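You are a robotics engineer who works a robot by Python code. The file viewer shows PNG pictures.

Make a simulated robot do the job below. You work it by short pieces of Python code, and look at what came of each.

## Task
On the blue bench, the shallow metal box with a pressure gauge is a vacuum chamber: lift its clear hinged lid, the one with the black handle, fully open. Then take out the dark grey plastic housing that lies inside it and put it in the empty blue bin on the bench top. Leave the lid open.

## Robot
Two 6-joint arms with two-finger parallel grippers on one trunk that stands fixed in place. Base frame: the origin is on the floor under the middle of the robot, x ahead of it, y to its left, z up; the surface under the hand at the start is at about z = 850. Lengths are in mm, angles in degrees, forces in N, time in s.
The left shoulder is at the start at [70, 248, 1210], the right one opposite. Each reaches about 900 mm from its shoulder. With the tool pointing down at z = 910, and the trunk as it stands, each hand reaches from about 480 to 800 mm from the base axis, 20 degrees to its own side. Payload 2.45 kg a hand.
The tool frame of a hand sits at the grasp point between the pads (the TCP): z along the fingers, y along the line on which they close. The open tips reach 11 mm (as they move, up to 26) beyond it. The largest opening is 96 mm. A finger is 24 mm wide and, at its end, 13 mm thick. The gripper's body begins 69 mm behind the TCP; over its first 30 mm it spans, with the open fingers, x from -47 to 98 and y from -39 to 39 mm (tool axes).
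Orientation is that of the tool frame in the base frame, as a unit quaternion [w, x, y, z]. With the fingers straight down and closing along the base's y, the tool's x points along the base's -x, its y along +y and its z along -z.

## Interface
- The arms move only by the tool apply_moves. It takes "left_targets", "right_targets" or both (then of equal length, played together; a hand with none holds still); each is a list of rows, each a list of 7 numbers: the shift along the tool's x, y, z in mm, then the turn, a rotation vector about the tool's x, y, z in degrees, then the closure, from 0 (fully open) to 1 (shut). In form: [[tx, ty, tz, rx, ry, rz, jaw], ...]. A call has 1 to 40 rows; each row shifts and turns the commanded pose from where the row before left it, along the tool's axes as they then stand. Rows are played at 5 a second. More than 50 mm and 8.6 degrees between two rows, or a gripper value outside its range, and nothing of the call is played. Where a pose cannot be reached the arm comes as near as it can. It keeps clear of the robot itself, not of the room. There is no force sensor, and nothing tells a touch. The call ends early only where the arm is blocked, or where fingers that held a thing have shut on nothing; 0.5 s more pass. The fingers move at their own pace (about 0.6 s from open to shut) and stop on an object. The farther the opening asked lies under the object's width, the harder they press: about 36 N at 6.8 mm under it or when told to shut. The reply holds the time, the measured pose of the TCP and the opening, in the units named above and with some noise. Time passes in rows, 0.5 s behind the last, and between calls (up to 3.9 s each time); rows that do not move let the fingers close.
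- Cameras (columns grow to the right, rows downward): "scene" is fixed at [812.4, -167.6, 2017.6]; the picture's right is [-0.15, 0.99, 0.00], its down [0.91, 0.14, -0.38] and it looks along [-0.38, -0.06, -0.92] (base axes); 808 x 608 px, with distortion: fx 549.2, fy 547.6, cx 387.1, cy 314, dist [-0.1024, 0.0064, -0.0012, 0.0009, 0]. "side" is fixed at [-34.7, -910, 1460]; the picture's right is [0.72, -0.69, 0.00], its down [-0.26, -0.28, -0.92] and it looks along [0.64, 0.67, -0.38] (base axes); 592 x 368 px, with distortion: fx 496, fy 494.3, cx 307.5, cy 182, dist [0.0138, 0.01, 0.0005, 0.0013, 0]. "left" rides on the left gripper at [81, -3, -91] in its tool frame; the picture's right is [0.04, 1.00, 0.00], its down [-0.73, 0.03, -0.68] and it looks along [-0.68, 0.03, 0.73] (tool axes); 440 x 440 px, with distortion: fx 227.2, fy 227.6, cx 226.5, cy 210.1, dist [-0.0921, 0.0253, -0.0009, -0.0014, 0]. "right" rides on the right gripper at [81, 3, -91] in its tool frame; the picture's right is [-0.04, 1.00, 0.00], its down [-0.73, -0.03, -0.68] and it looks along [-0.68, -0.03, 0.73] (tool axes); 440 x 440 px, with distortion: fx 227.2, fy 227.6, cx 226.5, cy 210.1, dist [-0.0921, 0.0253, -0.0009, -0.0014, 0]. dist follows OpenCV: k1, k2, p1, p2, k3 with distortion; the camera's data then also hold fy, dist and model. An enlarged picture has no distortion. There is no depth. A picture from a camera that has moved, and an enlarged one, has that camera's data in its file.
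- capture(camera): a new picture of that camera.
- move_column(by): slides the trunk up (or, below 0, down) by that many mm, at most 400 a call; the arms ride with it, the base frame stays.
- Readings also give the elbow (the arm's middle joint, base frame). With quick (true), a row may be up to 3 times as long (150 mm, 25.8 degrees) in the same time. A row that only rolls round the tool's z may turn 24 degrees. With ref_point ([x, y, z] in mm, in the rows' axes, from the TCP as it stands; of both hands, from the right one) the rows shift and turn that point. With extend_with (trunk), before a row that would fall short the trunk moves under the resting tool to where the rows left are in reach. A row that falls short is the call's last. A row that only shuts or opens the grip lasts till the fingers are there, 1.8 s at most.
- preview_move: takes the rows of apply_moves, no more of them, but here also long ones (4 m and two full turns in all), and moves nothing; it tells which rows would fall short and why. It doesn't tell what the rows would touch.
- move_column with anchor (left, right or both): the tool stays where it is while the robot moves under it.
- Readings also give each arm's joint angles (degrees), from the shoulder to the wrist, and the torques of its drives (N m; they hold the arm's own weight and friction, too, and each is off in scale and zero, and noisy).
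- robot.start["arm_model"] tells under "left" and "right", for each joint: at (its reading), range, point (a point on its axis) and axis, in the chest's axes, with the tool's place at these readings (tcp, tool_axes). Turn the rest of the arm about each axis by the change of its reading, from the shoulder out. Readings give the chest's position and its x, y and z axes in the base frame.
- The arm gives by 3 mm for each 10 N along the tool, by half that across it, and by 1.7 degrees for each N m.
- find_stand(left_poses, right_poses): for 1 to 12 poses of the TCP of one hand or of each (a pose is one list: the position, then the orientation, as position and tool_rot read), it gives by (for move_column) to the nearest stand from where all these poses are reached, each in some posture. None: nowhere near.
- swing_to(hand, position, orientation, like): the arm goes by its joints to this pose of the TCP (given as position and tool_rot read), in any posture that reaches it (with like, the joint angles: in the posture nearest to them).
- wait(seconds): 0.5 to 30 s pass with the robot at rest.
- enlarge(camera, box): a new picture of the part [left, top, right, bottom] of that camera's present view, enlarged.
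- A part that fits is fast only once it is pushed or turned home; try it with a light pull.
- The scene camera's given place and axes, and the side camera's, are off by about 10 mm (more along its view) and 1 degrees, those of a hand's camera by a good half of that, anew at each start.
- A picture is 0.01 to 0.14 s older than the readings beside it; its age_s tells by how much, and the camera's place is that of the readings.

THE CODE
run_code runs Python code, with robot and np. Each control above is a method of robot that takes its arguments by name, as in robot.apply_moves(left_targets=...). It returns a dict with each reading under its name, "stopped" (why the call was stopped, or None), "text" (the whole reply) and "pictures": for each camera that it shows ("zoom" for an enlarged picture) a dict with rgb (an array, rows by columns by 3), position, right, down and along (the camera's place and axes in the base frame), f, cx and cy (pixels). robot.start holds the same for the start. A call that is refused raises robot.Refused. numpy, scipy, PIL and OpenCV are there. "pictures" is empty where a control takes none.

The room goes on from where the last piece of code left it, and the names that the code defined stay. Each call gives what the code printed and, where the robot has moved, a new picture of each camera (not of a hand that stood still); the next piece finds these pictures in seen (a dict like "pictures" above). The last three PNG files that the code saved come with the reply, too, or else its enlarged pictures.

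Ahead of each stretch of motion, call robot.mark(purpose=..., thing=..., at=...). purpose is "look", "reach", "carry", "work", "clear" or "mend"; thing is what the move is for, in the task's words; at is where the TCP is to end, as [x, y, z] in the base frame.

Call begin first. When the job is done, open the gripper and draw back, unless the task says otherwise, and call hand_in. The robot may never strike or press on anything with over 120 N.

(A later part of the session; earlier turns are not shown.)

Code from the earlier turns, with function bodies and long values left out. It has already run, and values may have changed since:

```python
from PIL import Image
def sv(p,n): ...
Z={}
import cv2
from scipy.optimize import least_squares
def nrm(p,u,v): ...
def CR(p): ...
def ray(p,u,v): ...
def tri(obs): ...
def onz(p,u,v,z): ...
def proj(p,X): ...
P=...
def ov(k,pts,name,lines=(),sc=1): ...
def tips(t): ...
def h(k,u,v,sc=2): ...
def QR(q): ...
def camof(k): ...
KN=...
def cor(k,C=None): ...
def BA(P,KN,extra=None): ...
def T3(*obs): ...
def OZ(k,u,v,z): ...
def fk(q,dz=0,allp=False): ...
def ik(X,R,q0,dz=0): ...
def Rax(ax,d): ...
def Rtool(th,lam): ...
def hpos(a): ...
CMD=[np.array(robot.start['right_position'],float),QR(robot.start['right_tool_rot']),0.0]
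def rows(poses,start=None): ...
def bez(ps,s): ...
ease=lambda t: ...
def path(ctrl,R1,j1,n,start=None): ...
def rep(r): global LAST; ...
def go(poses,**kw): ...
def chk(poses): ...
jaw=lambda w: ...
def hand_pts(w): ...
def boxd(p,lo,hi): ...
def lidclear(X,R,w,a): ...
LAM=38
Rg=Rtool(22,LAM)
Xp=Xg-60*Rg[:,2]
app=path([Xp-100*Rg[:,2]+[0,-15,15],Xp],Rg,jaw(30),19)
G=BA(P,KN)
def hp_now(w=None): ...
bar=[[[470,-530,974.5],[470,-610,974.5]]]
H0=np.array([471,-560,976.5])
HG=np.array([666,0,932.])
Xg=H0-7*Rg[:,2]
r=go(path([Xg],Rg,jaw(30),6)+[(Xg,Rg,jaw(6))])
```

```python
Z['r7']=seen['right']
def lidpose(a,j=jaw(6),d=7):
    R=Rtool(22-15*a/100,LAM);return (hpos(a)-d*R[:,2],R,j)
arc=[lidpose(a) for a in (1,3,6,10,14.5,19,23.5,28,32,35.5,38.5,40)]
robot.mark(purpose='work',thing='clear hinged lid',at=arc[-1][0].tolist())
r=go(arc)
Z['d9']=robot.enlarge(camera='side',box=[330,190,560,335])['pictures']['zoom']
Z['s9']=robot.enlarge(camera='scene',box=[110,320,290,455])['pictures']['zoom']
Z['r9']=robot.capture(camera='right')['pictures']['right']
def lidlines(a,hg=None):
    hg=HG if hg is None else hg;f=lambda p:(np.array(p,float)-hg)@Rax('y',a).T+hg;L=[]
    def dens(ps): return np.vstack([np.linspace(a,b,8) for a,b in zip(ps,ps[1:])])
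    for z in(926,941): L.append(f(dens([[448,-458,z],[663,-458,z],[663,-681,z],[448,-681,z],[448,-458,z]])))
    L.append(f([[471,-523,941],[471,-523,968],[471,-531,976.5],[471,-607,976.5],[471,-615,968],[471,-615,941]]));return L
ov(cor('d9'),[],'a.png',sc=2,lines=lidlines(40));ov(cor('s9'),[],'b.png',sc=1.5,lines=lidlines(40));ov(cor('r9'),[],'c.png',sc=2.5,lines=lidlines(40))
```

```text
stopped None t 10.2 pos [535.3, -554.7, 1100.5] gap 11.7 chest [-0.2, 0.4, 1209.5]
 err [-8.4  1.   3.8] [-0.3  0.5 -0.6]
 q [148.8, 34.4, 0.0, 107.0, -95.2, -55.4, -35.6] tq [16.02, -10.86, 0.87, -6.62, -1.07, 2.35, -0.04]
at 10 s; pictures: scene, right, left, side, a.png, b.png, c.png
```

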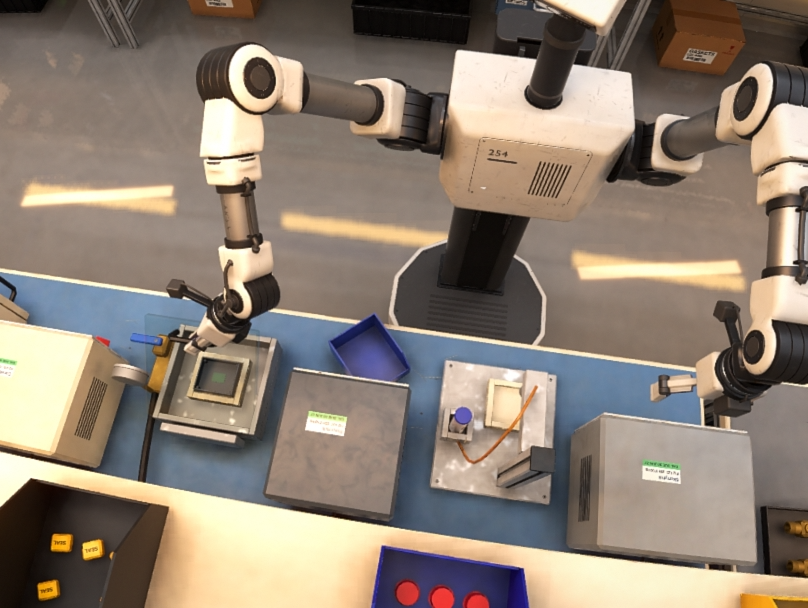

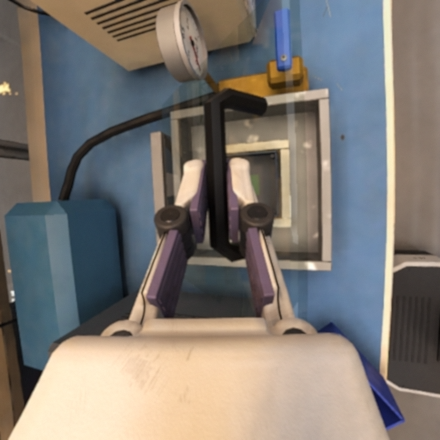

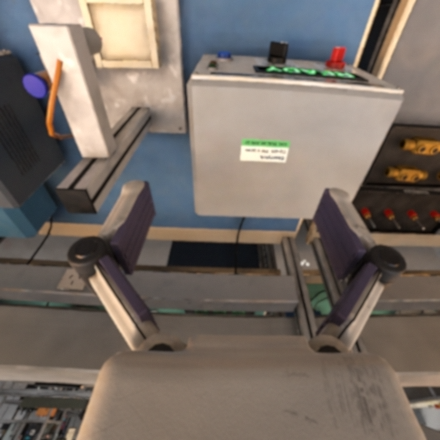

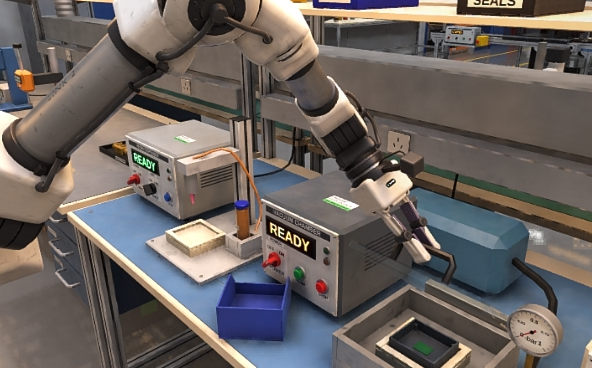

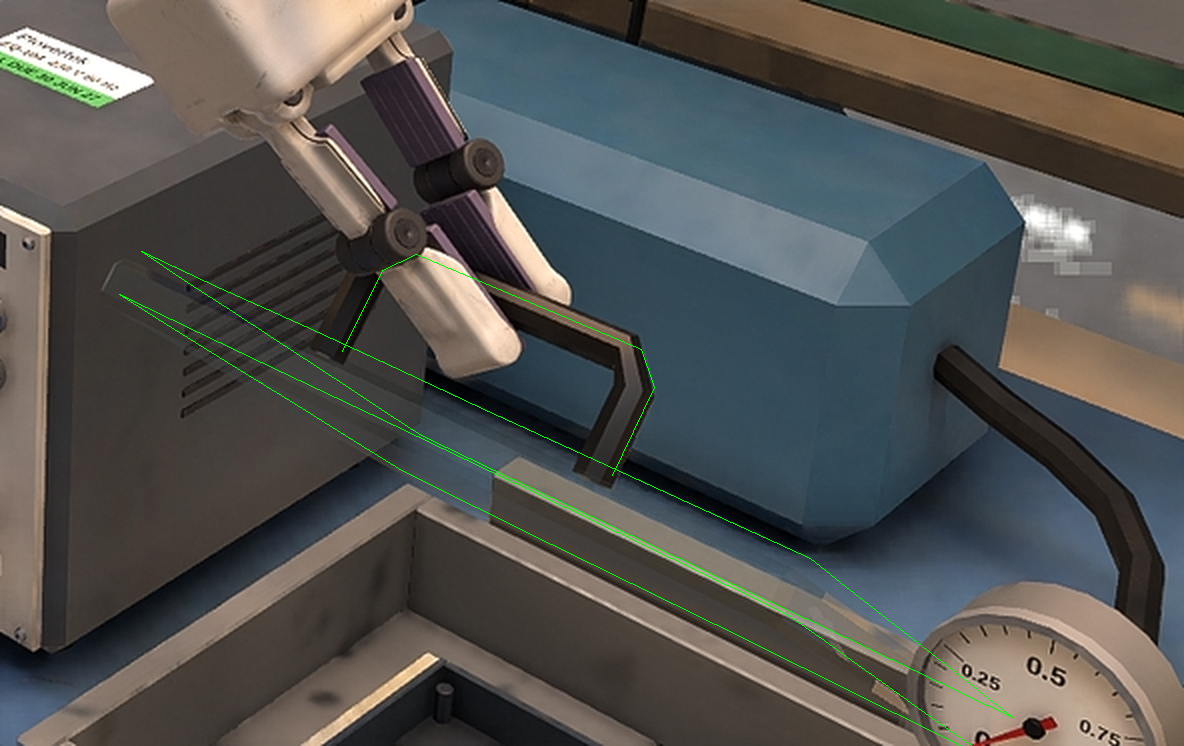

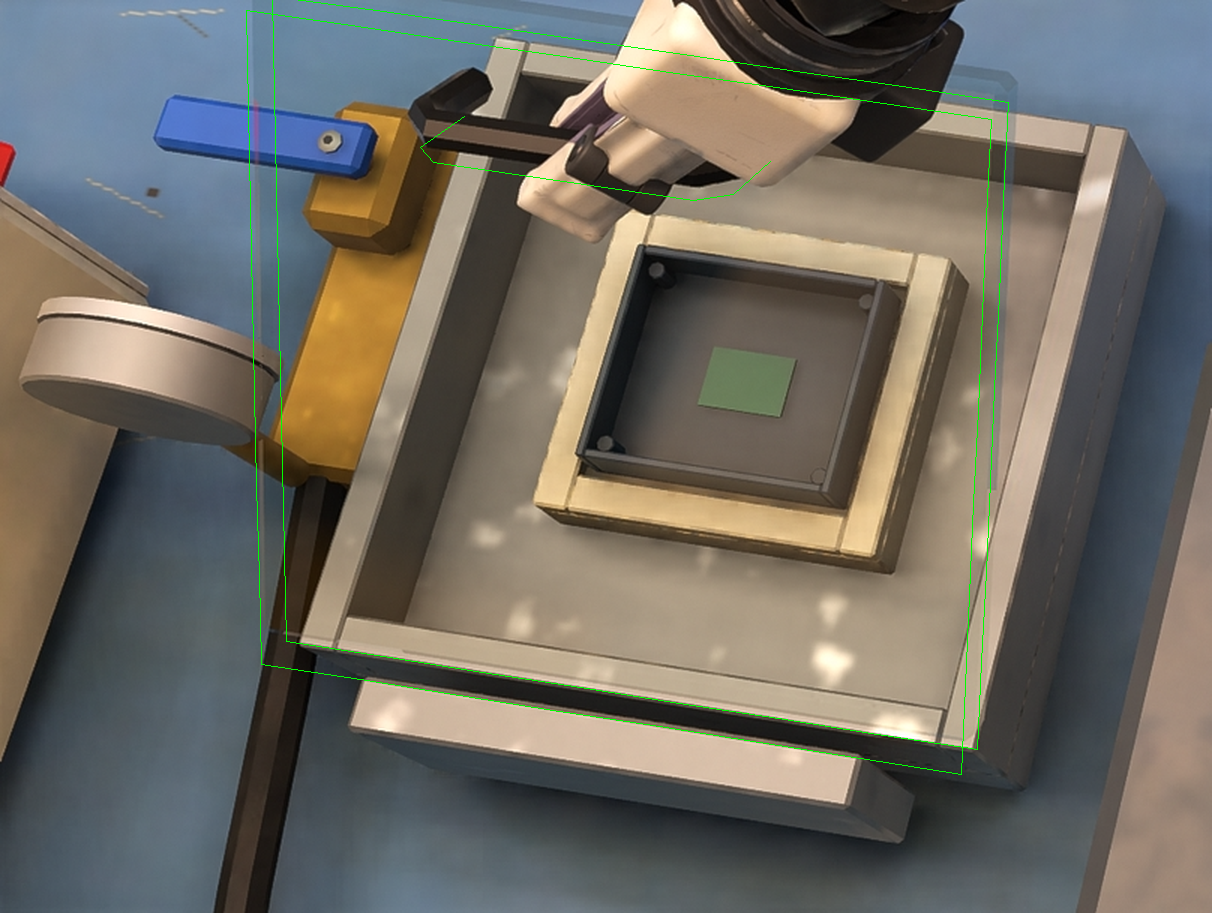

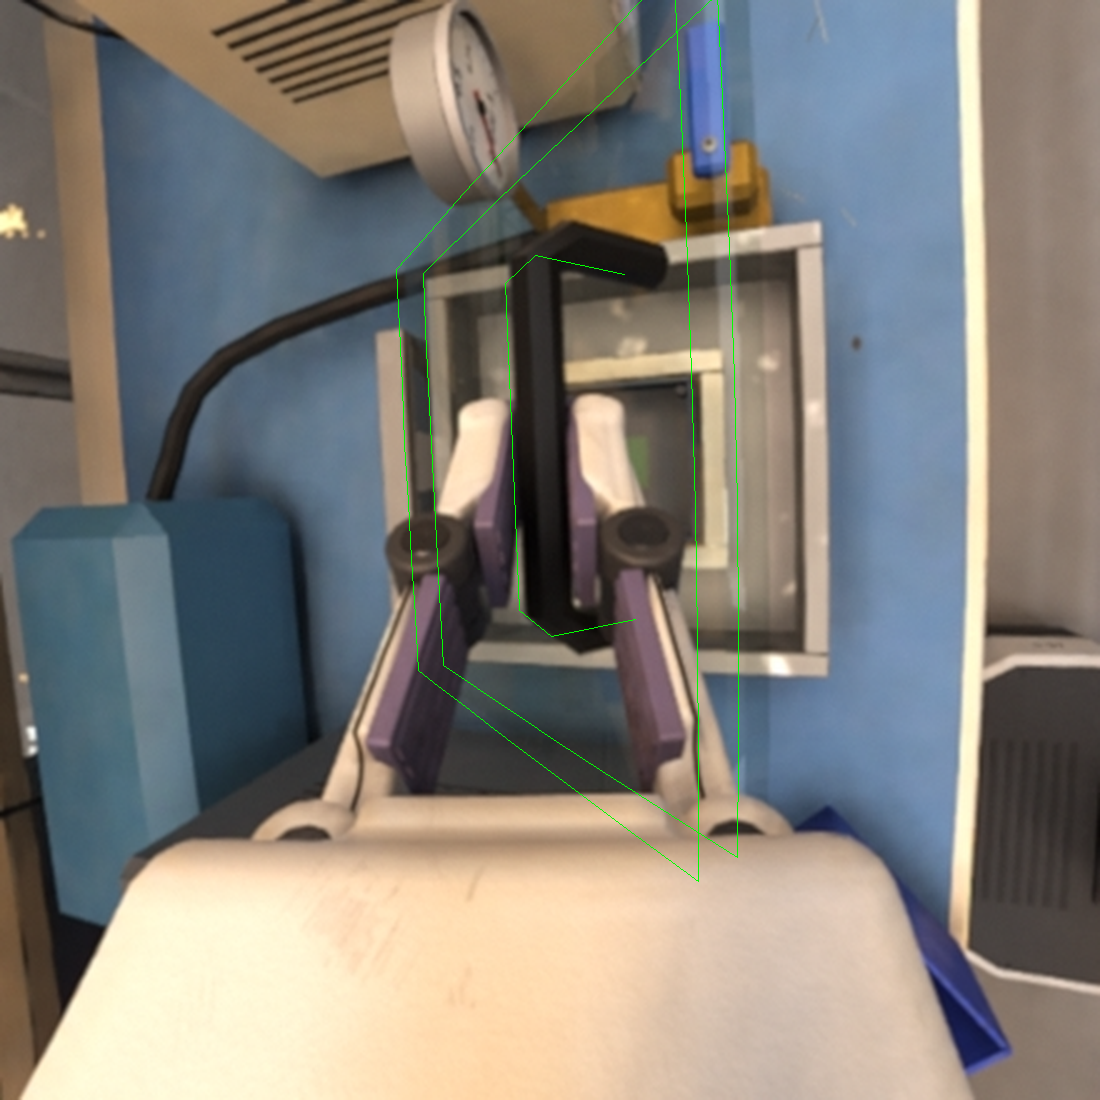

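```python
Z['d10']=robot.enlarge(camera='side',box=[340,225,460,301])['pictures']['zoom']
Z['s10']=robot.enlarge(camera='scene',box=[125,300,290,445])['pictures']['zoom']
Z['s11']=robot.enlarge(camera='scene',box=[140,385,275,460])['pictures']['zoom']
def enh(k,name,sc=2,cl=4):
    im=np.asarray(Z[k]['rgb']).astype(np.uint8);lab=cv2.cvtColor(im,cv2.COLOR_RGB2LAB)
    lab[...,0]=cv2.createCLAHE(cl,(6,6)).apply(lab[...,0]);lab[...,1:]=np.clip((lab[...,1:].astype(float)-128)*2+128,0,255)
    im=Image.fromarray(cv2.cvtColor(lab,cv2.COLOR_LAB2RGB));im.resize((int(im.width*sc),int(im.height*sc)),Image.LANCZOS).save(name)
enh('d10','a.png');enh('s10','b.png',1.5);enh('s11','c.png',1.5)
```

```text
at 10 s; pictures: a.png, b.png, c.png
```

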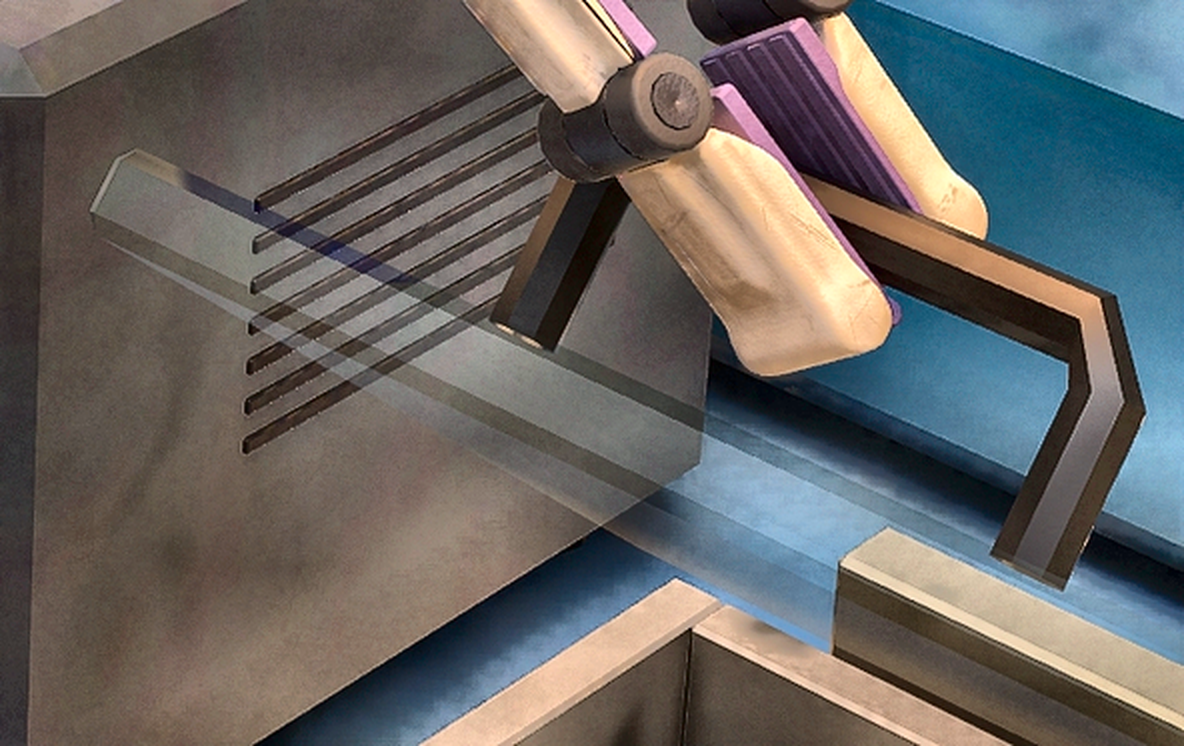

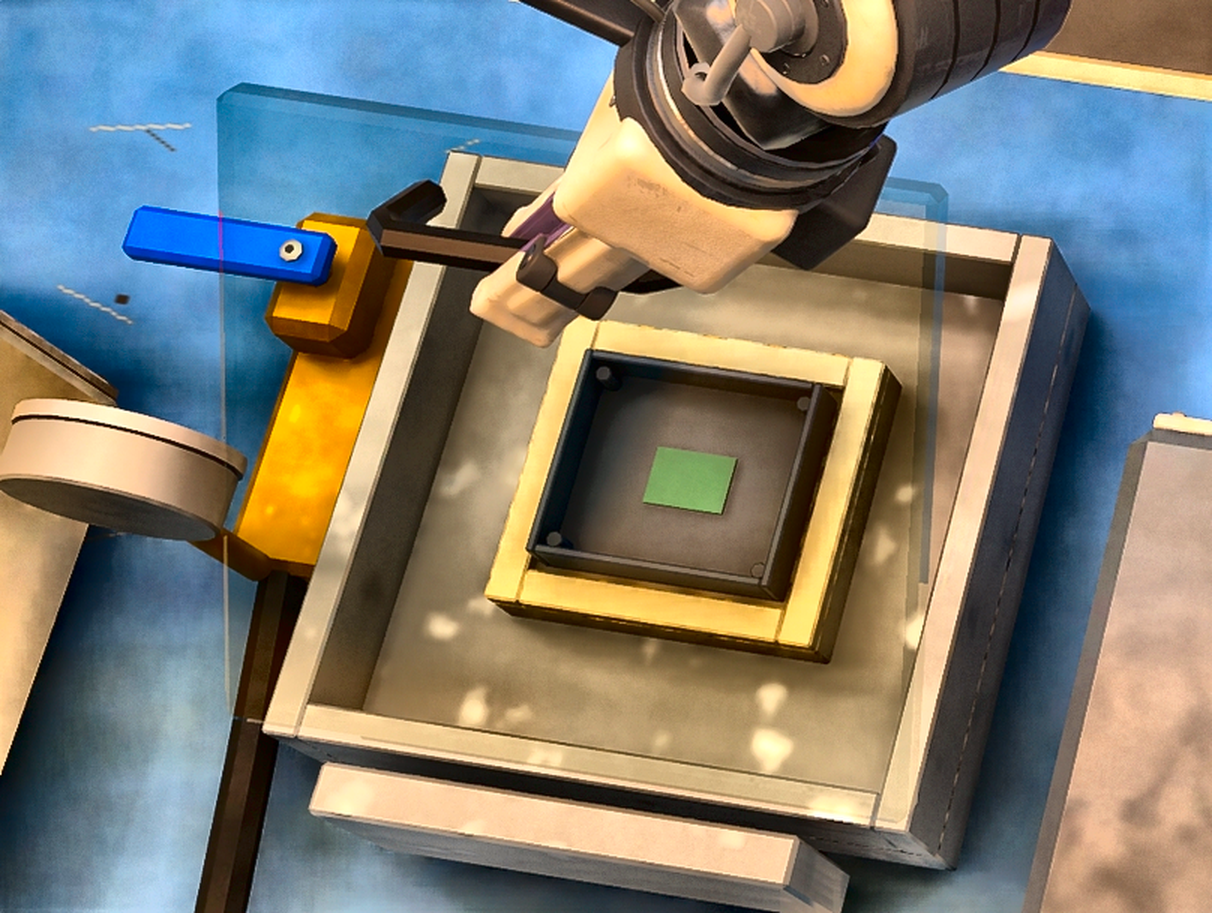

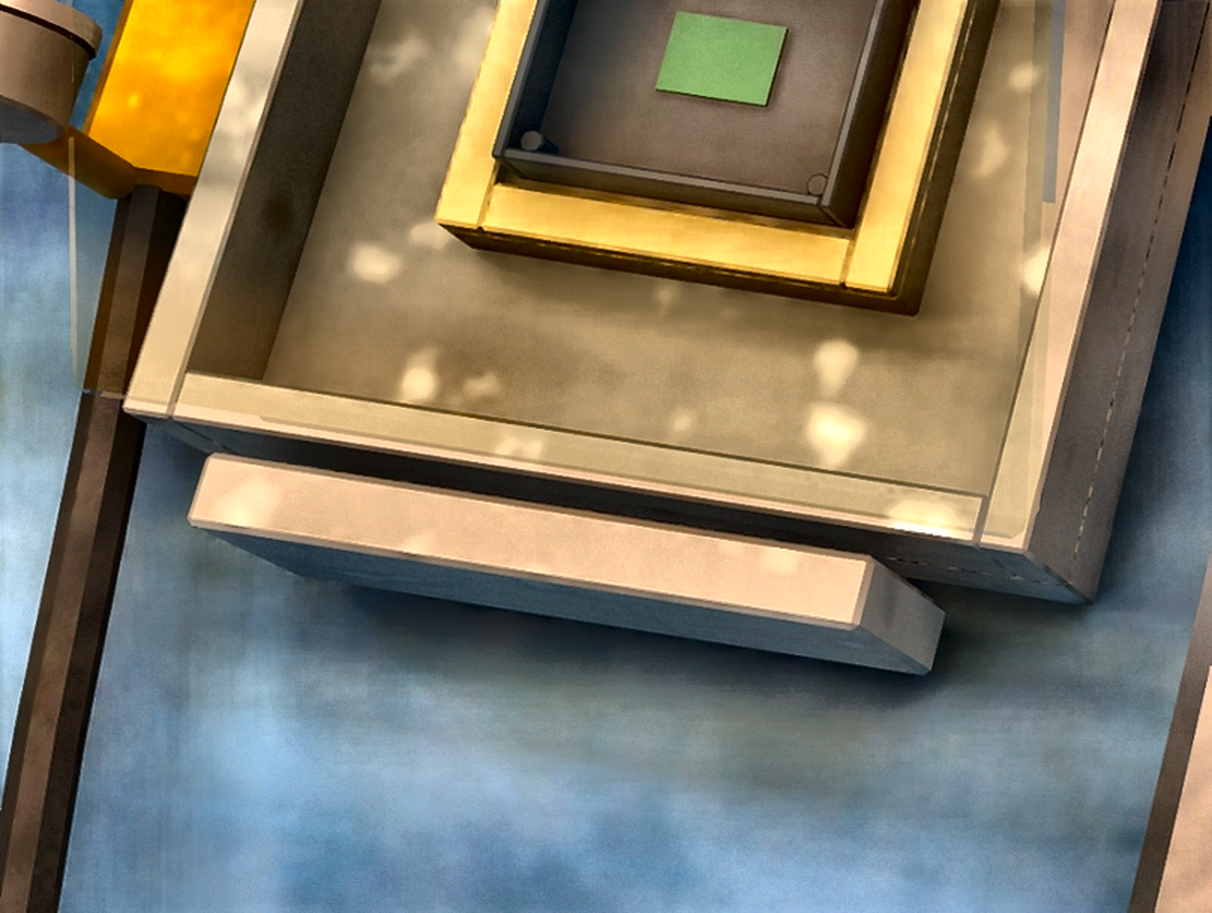

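```python
LP={
'rr':([662,-681,940],[(0,h('s6',88,403,1.5)),(0,h('r5',221,176,2.5)),(1,h('s11',79,390,1.5))]),
'fl':([448,-458,940],[(0,('s2',720,168)),(0,('d2',20,202)),(0,h('r5',648,660,2.5)),(1,h('d10',120,156)),(1,h('s10',940,186,1.5))]),
'footR':([471,-615,941],[(0,h('r5',578,228,2.5)),(0,('s2',232,165)),(1,h('d10',1032,566)),(1,h('s10',428,197,1.5)),(1,h('r9',657,265,2.5))]),
'footL':([471,-523,941],[(0,('s2',503,207)),(0,('d2',181,255)),(0,h('r5',588,477,2.5)),(1,h('d10',528,330))]),
}
def fitlid(na,a0):
    names=list(LP)
    def res(x):
        hg=np.array([x[0],0,x[1]]);an=[0]+list(x[2:2+na]);X=x[2+na:].reshape(-1,3);r=[]
        for n,Xi in zip(names,X):
            for i,(k,u,v) in LP[n][1]:
                o,d=ray(cor(k),u,v);Y=hg+Rax('y',an[i])@(Xi-hg)-o;r+=list(Y-d*(d@Y))
            r+=list((Xi-LP[n][0])*.2)
        return np.array(r)
    s=least_squares(res,np.r_[666,935,a0,np.ravel([LP[n][0] for n in names])])
    print(s.x[:2+na],s.x[2+na:].reshape(-1,3),'rms',s.fun.std(),np.sqrt(np.diag(np.linalg.inv(s.jac.T@s.jac)))[:3]*.7);return s.x
x=fitlid(1,[38])
hg=np.array([x[0],0,x[1]])
ov(cor('d10'),[],'a.png',sc=2,lines=lidlines(x[2],hg));ov(cor('r9'),[],'c.png',sc=2.5,lines=lidlines(x[2],hg))
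Hn=hg+Rax('y',x[2])@(H0-hg);print(Hn,QR(LAST['right_tool_rot']).T@(Hn-LAST['right_position']))
```

```text
[669.4 946.5  39. ] [[ 661.5 -680.6  940.8]
 [ 448.3 -457.6  939.6]
 [ 471.6 -614.4  942.5]
 [ 471.  -524.7  941.9]] rms 0.619831899207285 [2.2 0.8 0.4]
[ 534.  -560.  1094.6] [0.8 2.8 7.5]
at 10 s; pictures: a.png, c.png
```

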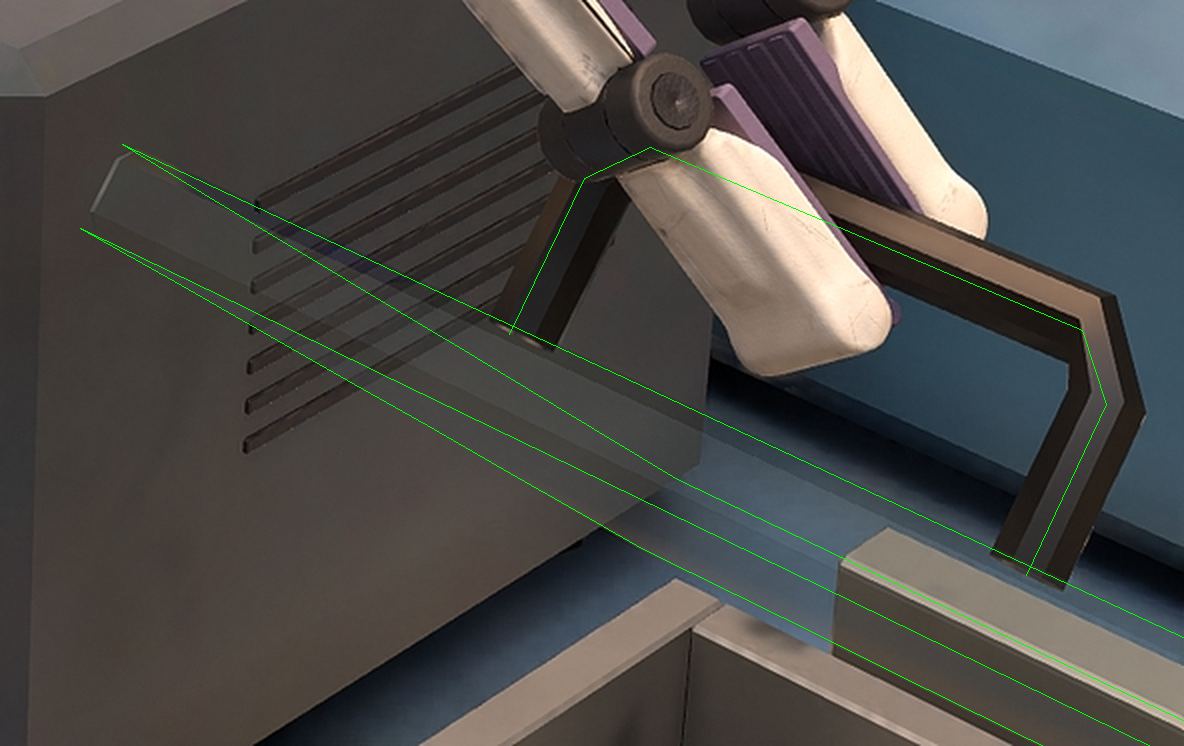

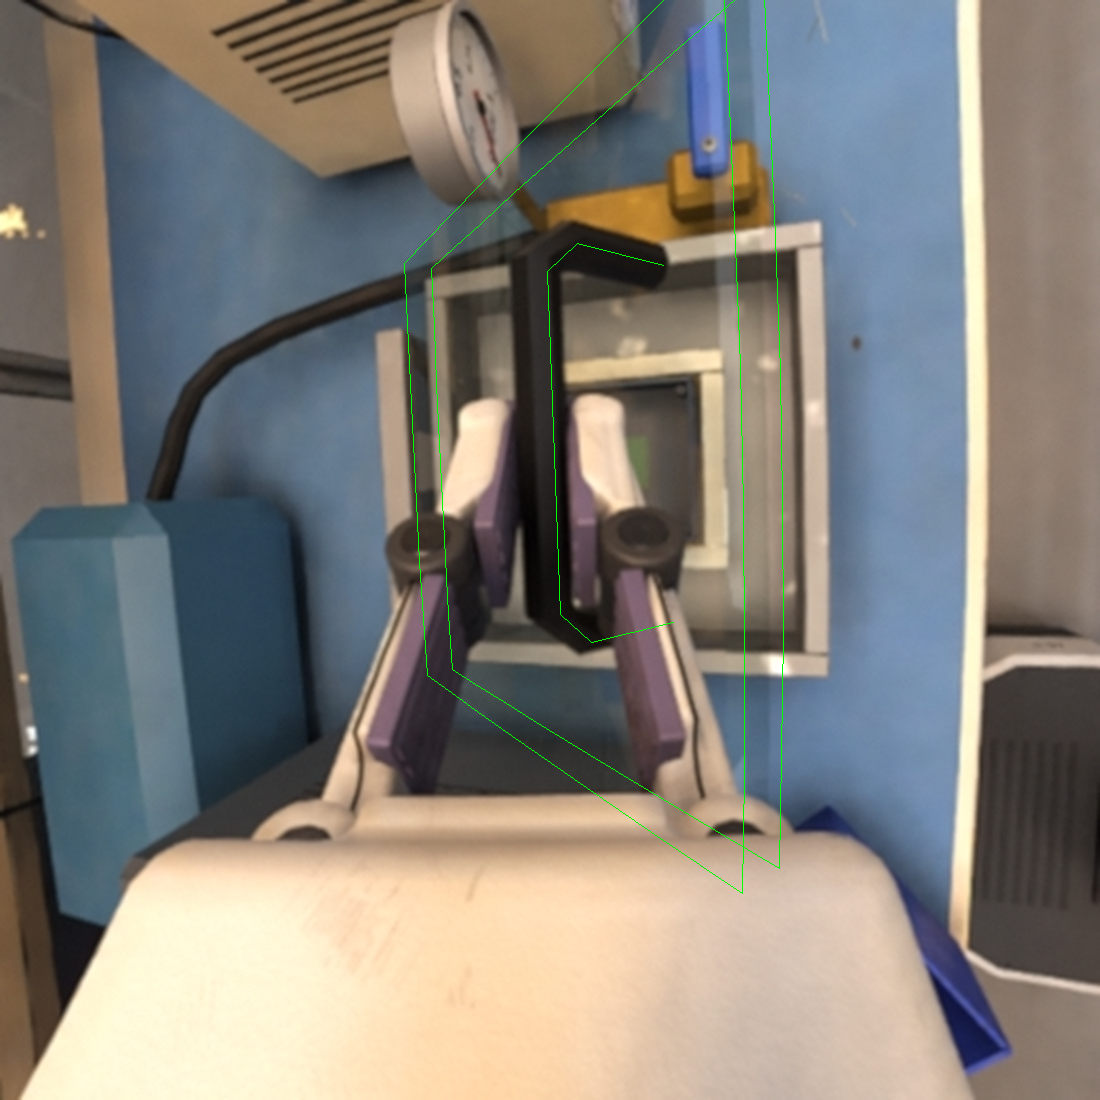

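```python
HG=np.array([669,0,946.]);H0=np.array([471.3,-560,978])
def lidpose(a,j=jaw(6),d=7.5):
    R=Rtool(16-8*(a-40)/60,LAM);return (hpos(a)-d*R[:,2],R,j)
arc=[lidpose(a) for a in (41,44,48,53,58,63,68,73,78,83,87,90.5,93,94)]
chk(arc+[lidpose(a) for a in (97,100,102)])
robot.mark(purpose='work',thing='clear hinged lid',at=arc[-1][0].tolist())
r=go(arc)
def look(a,tag):
    Z['d'+tag]=robot.enlarge(camera='side',box=[400,150,592,350])['pictures']['zoom']
    Z['s'+tag]=robot.enlarge(camera='scene',box=[90,370,290,520])['pictures']['zoom']
    Z['r'+tag]=robot.capture(camera='right')['pictures']['right']
    ov(cor('d'+tag),[],'a.png',sc=2,lines=lidlines(a));ov(cor('s'+tag),[],'b.png',sc=1.5,lines=lidlines(a));ov(cor('r'+tag),[],'c.png',sc=2.5,lines=lidlines(a))
look(94,'12')
```

```text
max step 17.540313390140025 0.6666666666666702 17
every row is in reach
stopped None t 13.3 pos [708.7, -555.6, 1145.8] gap 12.0 chest [4.3, -1.1, 1208.6]
 err [-5.1 -0.2 -1. ] [-0.1  0.4 -0.3]
 q [124.0, 17.6, 0.0, 52.1, -51.8, -61.6, -80.6] tq [30.3, -6.58, 1.02, -8.24, -0.94, 1.14, 0.01]
at 13 s; pictures: scene, right, side, a.png, b.png, c.png
```

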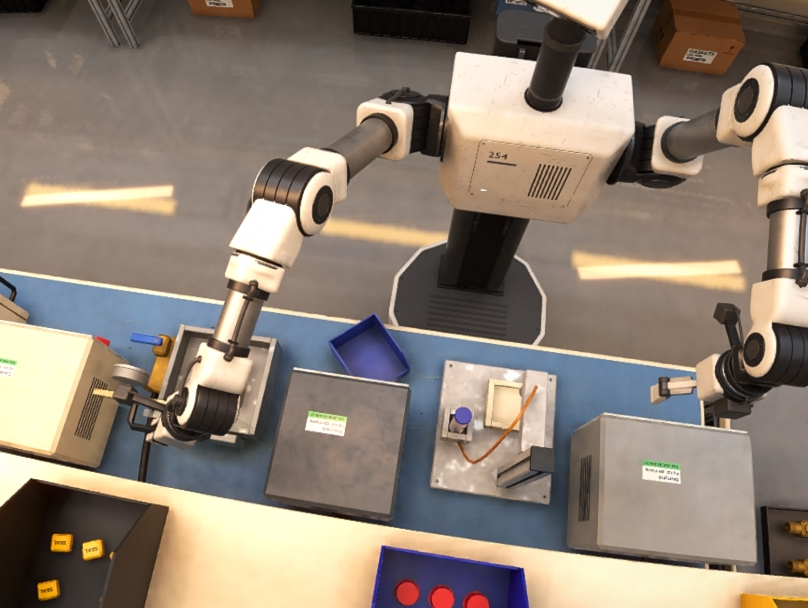

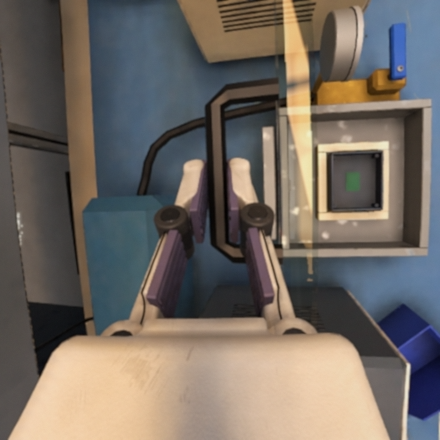

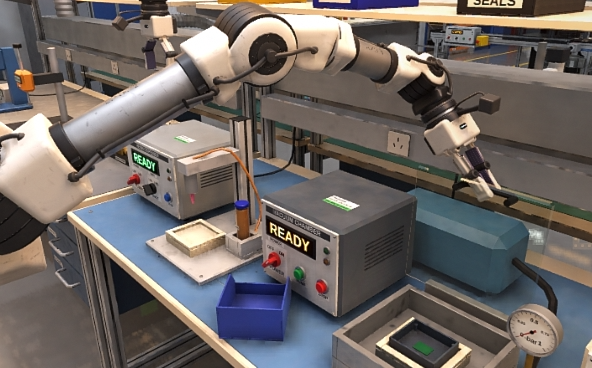

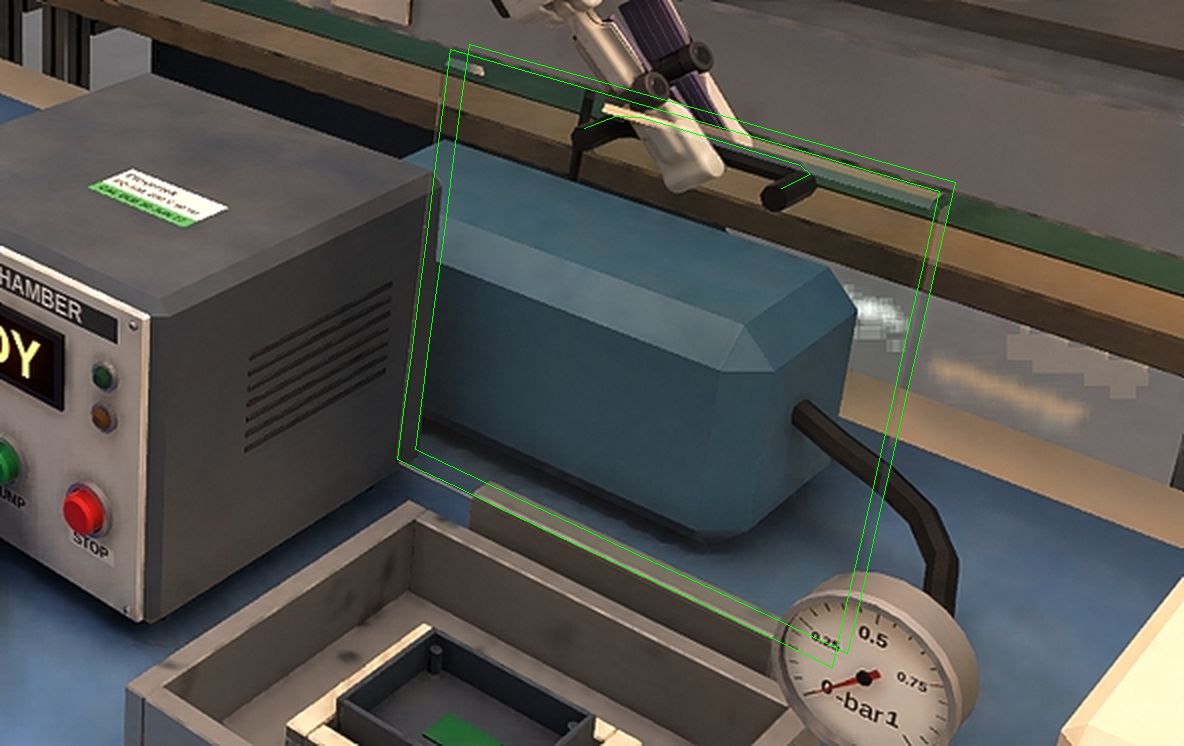

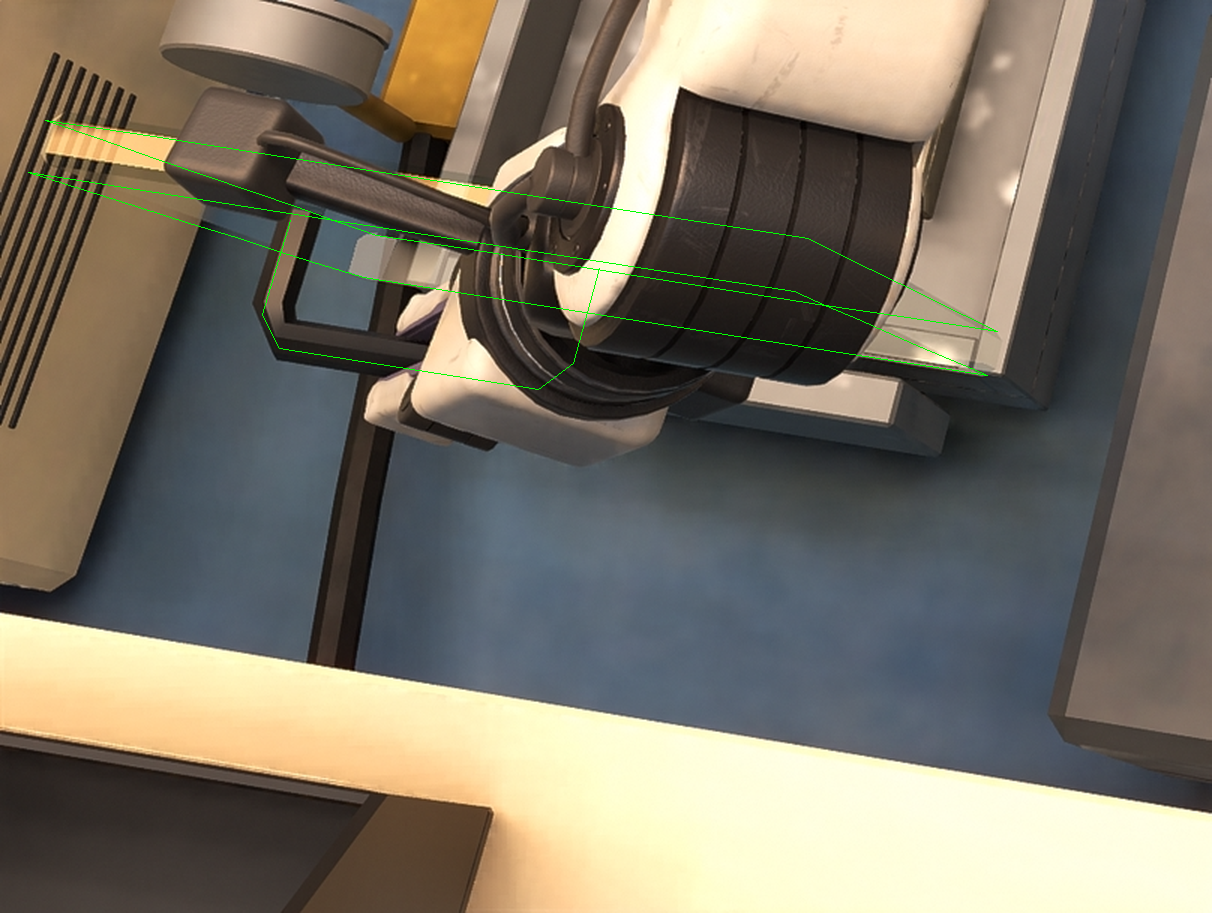

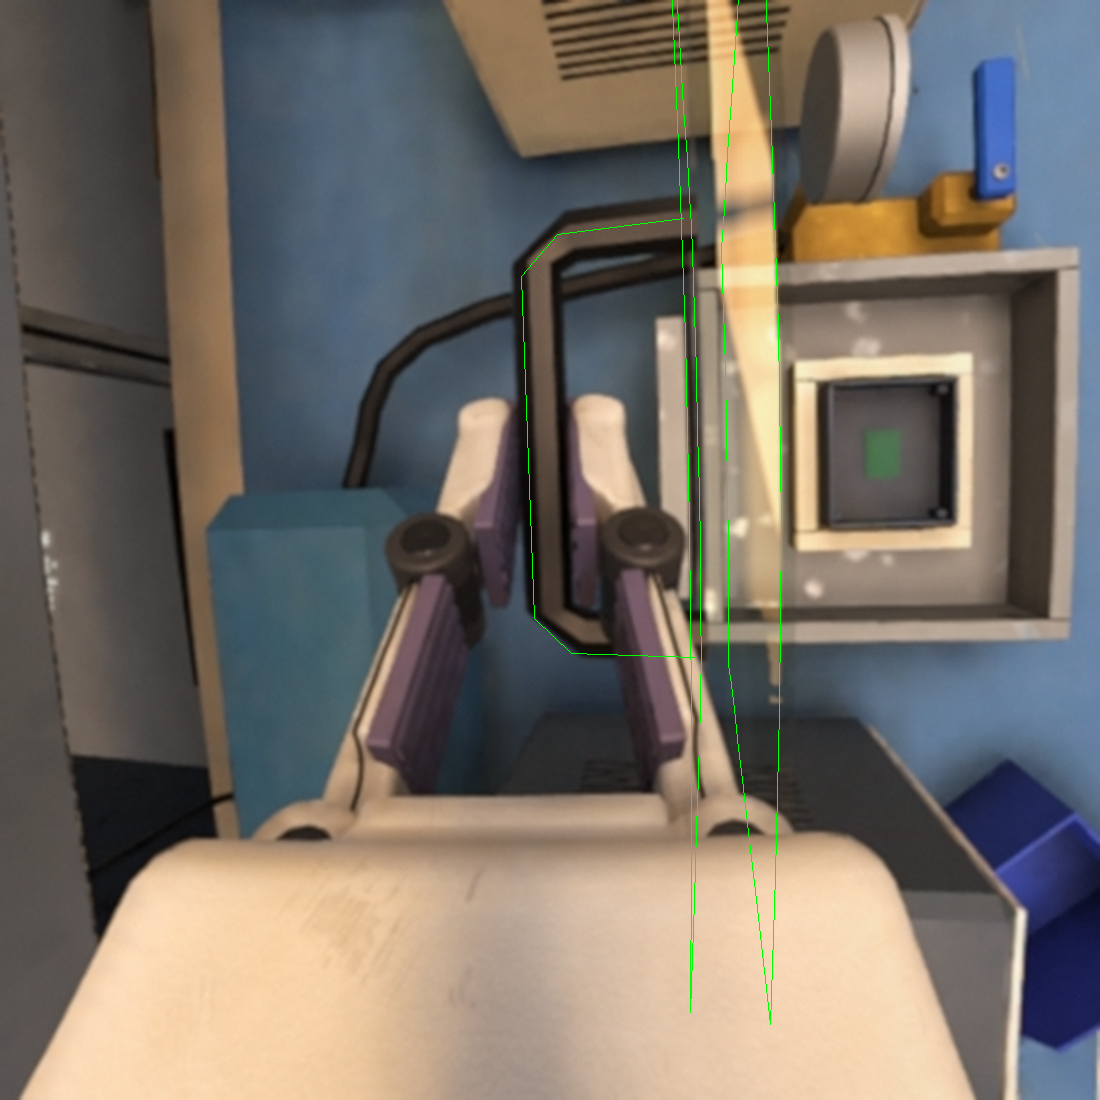

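```python
HG=np.array([667.5,0,944.5])
def lp(a,th,lam,d=9,j=jaw(6)):
    R=Rtool(th,lam);return (hpos(a)-d*R[:,2],R,j)
def lidclear(X,R,w,a):
    hp=hand_pts(w);p=(X+hp@R.T-HG)@Rax('y',a)+HG;d=boxd(p,[448,-681,926],[662,-458,941]);return round(d.min(),1),hp[d.argmin()]
for a,th,lam in((102,8,38),(103,8,38),(104,8,38),(104,9,38),(105,9,38),(106,9,42),(107,9,46),(108,9,48)):
    p=lp(a,th,lam);W=p[0]-206.6*p[1][:,2]
    print(a,th,lam,round(np.linalg.norm(W-[70,-248,1210])),lidclear(*lp(a-1.3,th,lam)[:2],12,a-1.3),robot.preview_move(right_targets=rows([p]))['text'][:300])
```

```text
102 8 38 677 (np.float64(2.7), array([ 14. ,  25. , -24.2])) every row is in reach
103 8 38 680 (np.float64(2.0), array([ 14. ,  25. , -24.2])) every row is in reach
104 8 38 683 (np.float64(1.4), array([ 14. ,  25. , -24.2])) every row is in reach
104 9 38 680 (np.float64(0.9), array([ 14. ,  25. , -24.2])) every row is in reach
105 9 38 683 (np.float64(0.5), array([ 14. ,  25. , -24.2])) every row is in reach
106 9 42 684 (np.float64(0.4), array([ 14. ,  25. , -24.2])) every row is in reach
107 9 46 684 (np.float64(-0.6), array([-30.,  39., -77.])) every row is in reach
108 9 48 687 (np.float64(-1.6), array([-30.,  39., -77.])) every row is in reach
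at 13 s; pictures: scene, side
```

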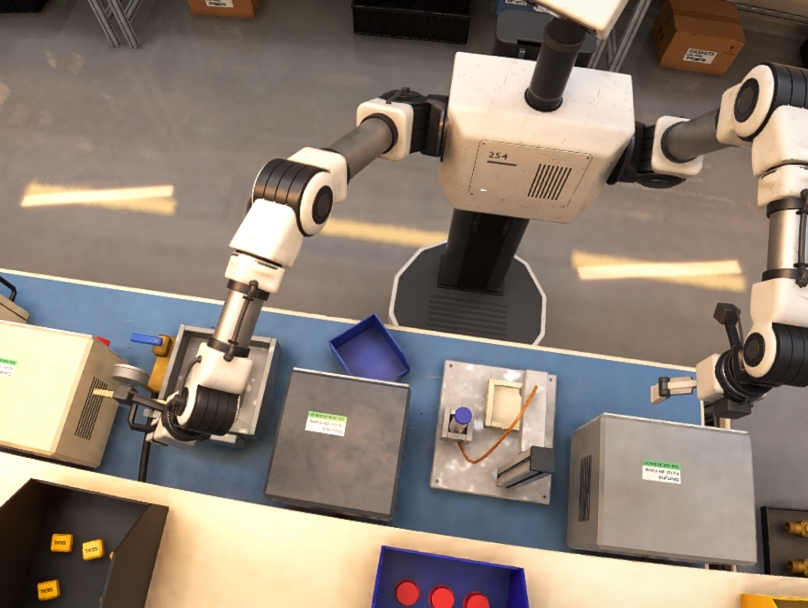

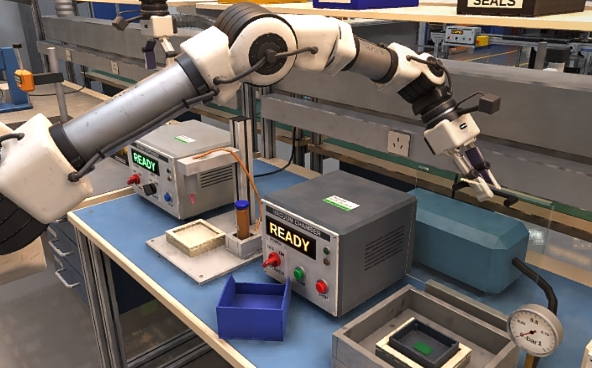

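```python
robot.mark(purpose='work',thing='clear hinged lid',at=lp(104,8.3,38)[0].tolist())
r=go([lp(a,8.5,38) for a in (95.5,97.5,99)])
lag=np.linalg.norm(np.array(r['right_position'])-CMD[0])
if lag<8.5 and not r['stopped']:
    r=go([lp(a,8.3,38) for a in (101,102.7,104)])
def cur_a():
    b=np.array(LAST['right_position'])+9*QR(LAST['right_tool_rot'])[:,2]-HG;b0=H0-HG
    return np.degrees(np.arctan2(b[2],-b[0])-np.arctan2(b0[2],-b0[0]))
print(cur_a());look(cur_a(),'13')
```

```text
stopped None t 14.5 pos [728.0, -554.9, 1140.9] gap 12.0 chest [4.2, -1.1, 1208.6]
 err [-2.2 -0.4  0.8] [ 0.   0.3 -0.2]
 q [119.1, 16.7, 0.0, 43.4, -48.3, -63.9, -84.6] tq [27.81, -5.98, 0.89, -7.06, -0.22, 0.68, 0.0]
stopped None t 15.7 pos [733.5, -554.9, 1139.9] gap 12.0 chest [-3.8, 0.7, 1210.0]
 err [-12.9  -0.4   6.1] [ 0.2  0.5 -0.7]
 q [113.1, 15.9, 0.0, 32.5, -44.5, -68.2, -89.4] tq [28.16, -12.02, 1.25, -9.03, 0.49, 5.49, 0.05]
99.86335186803467
at 16 s; pictures: scene, right, left, side, a.png, b.png, c.png
```

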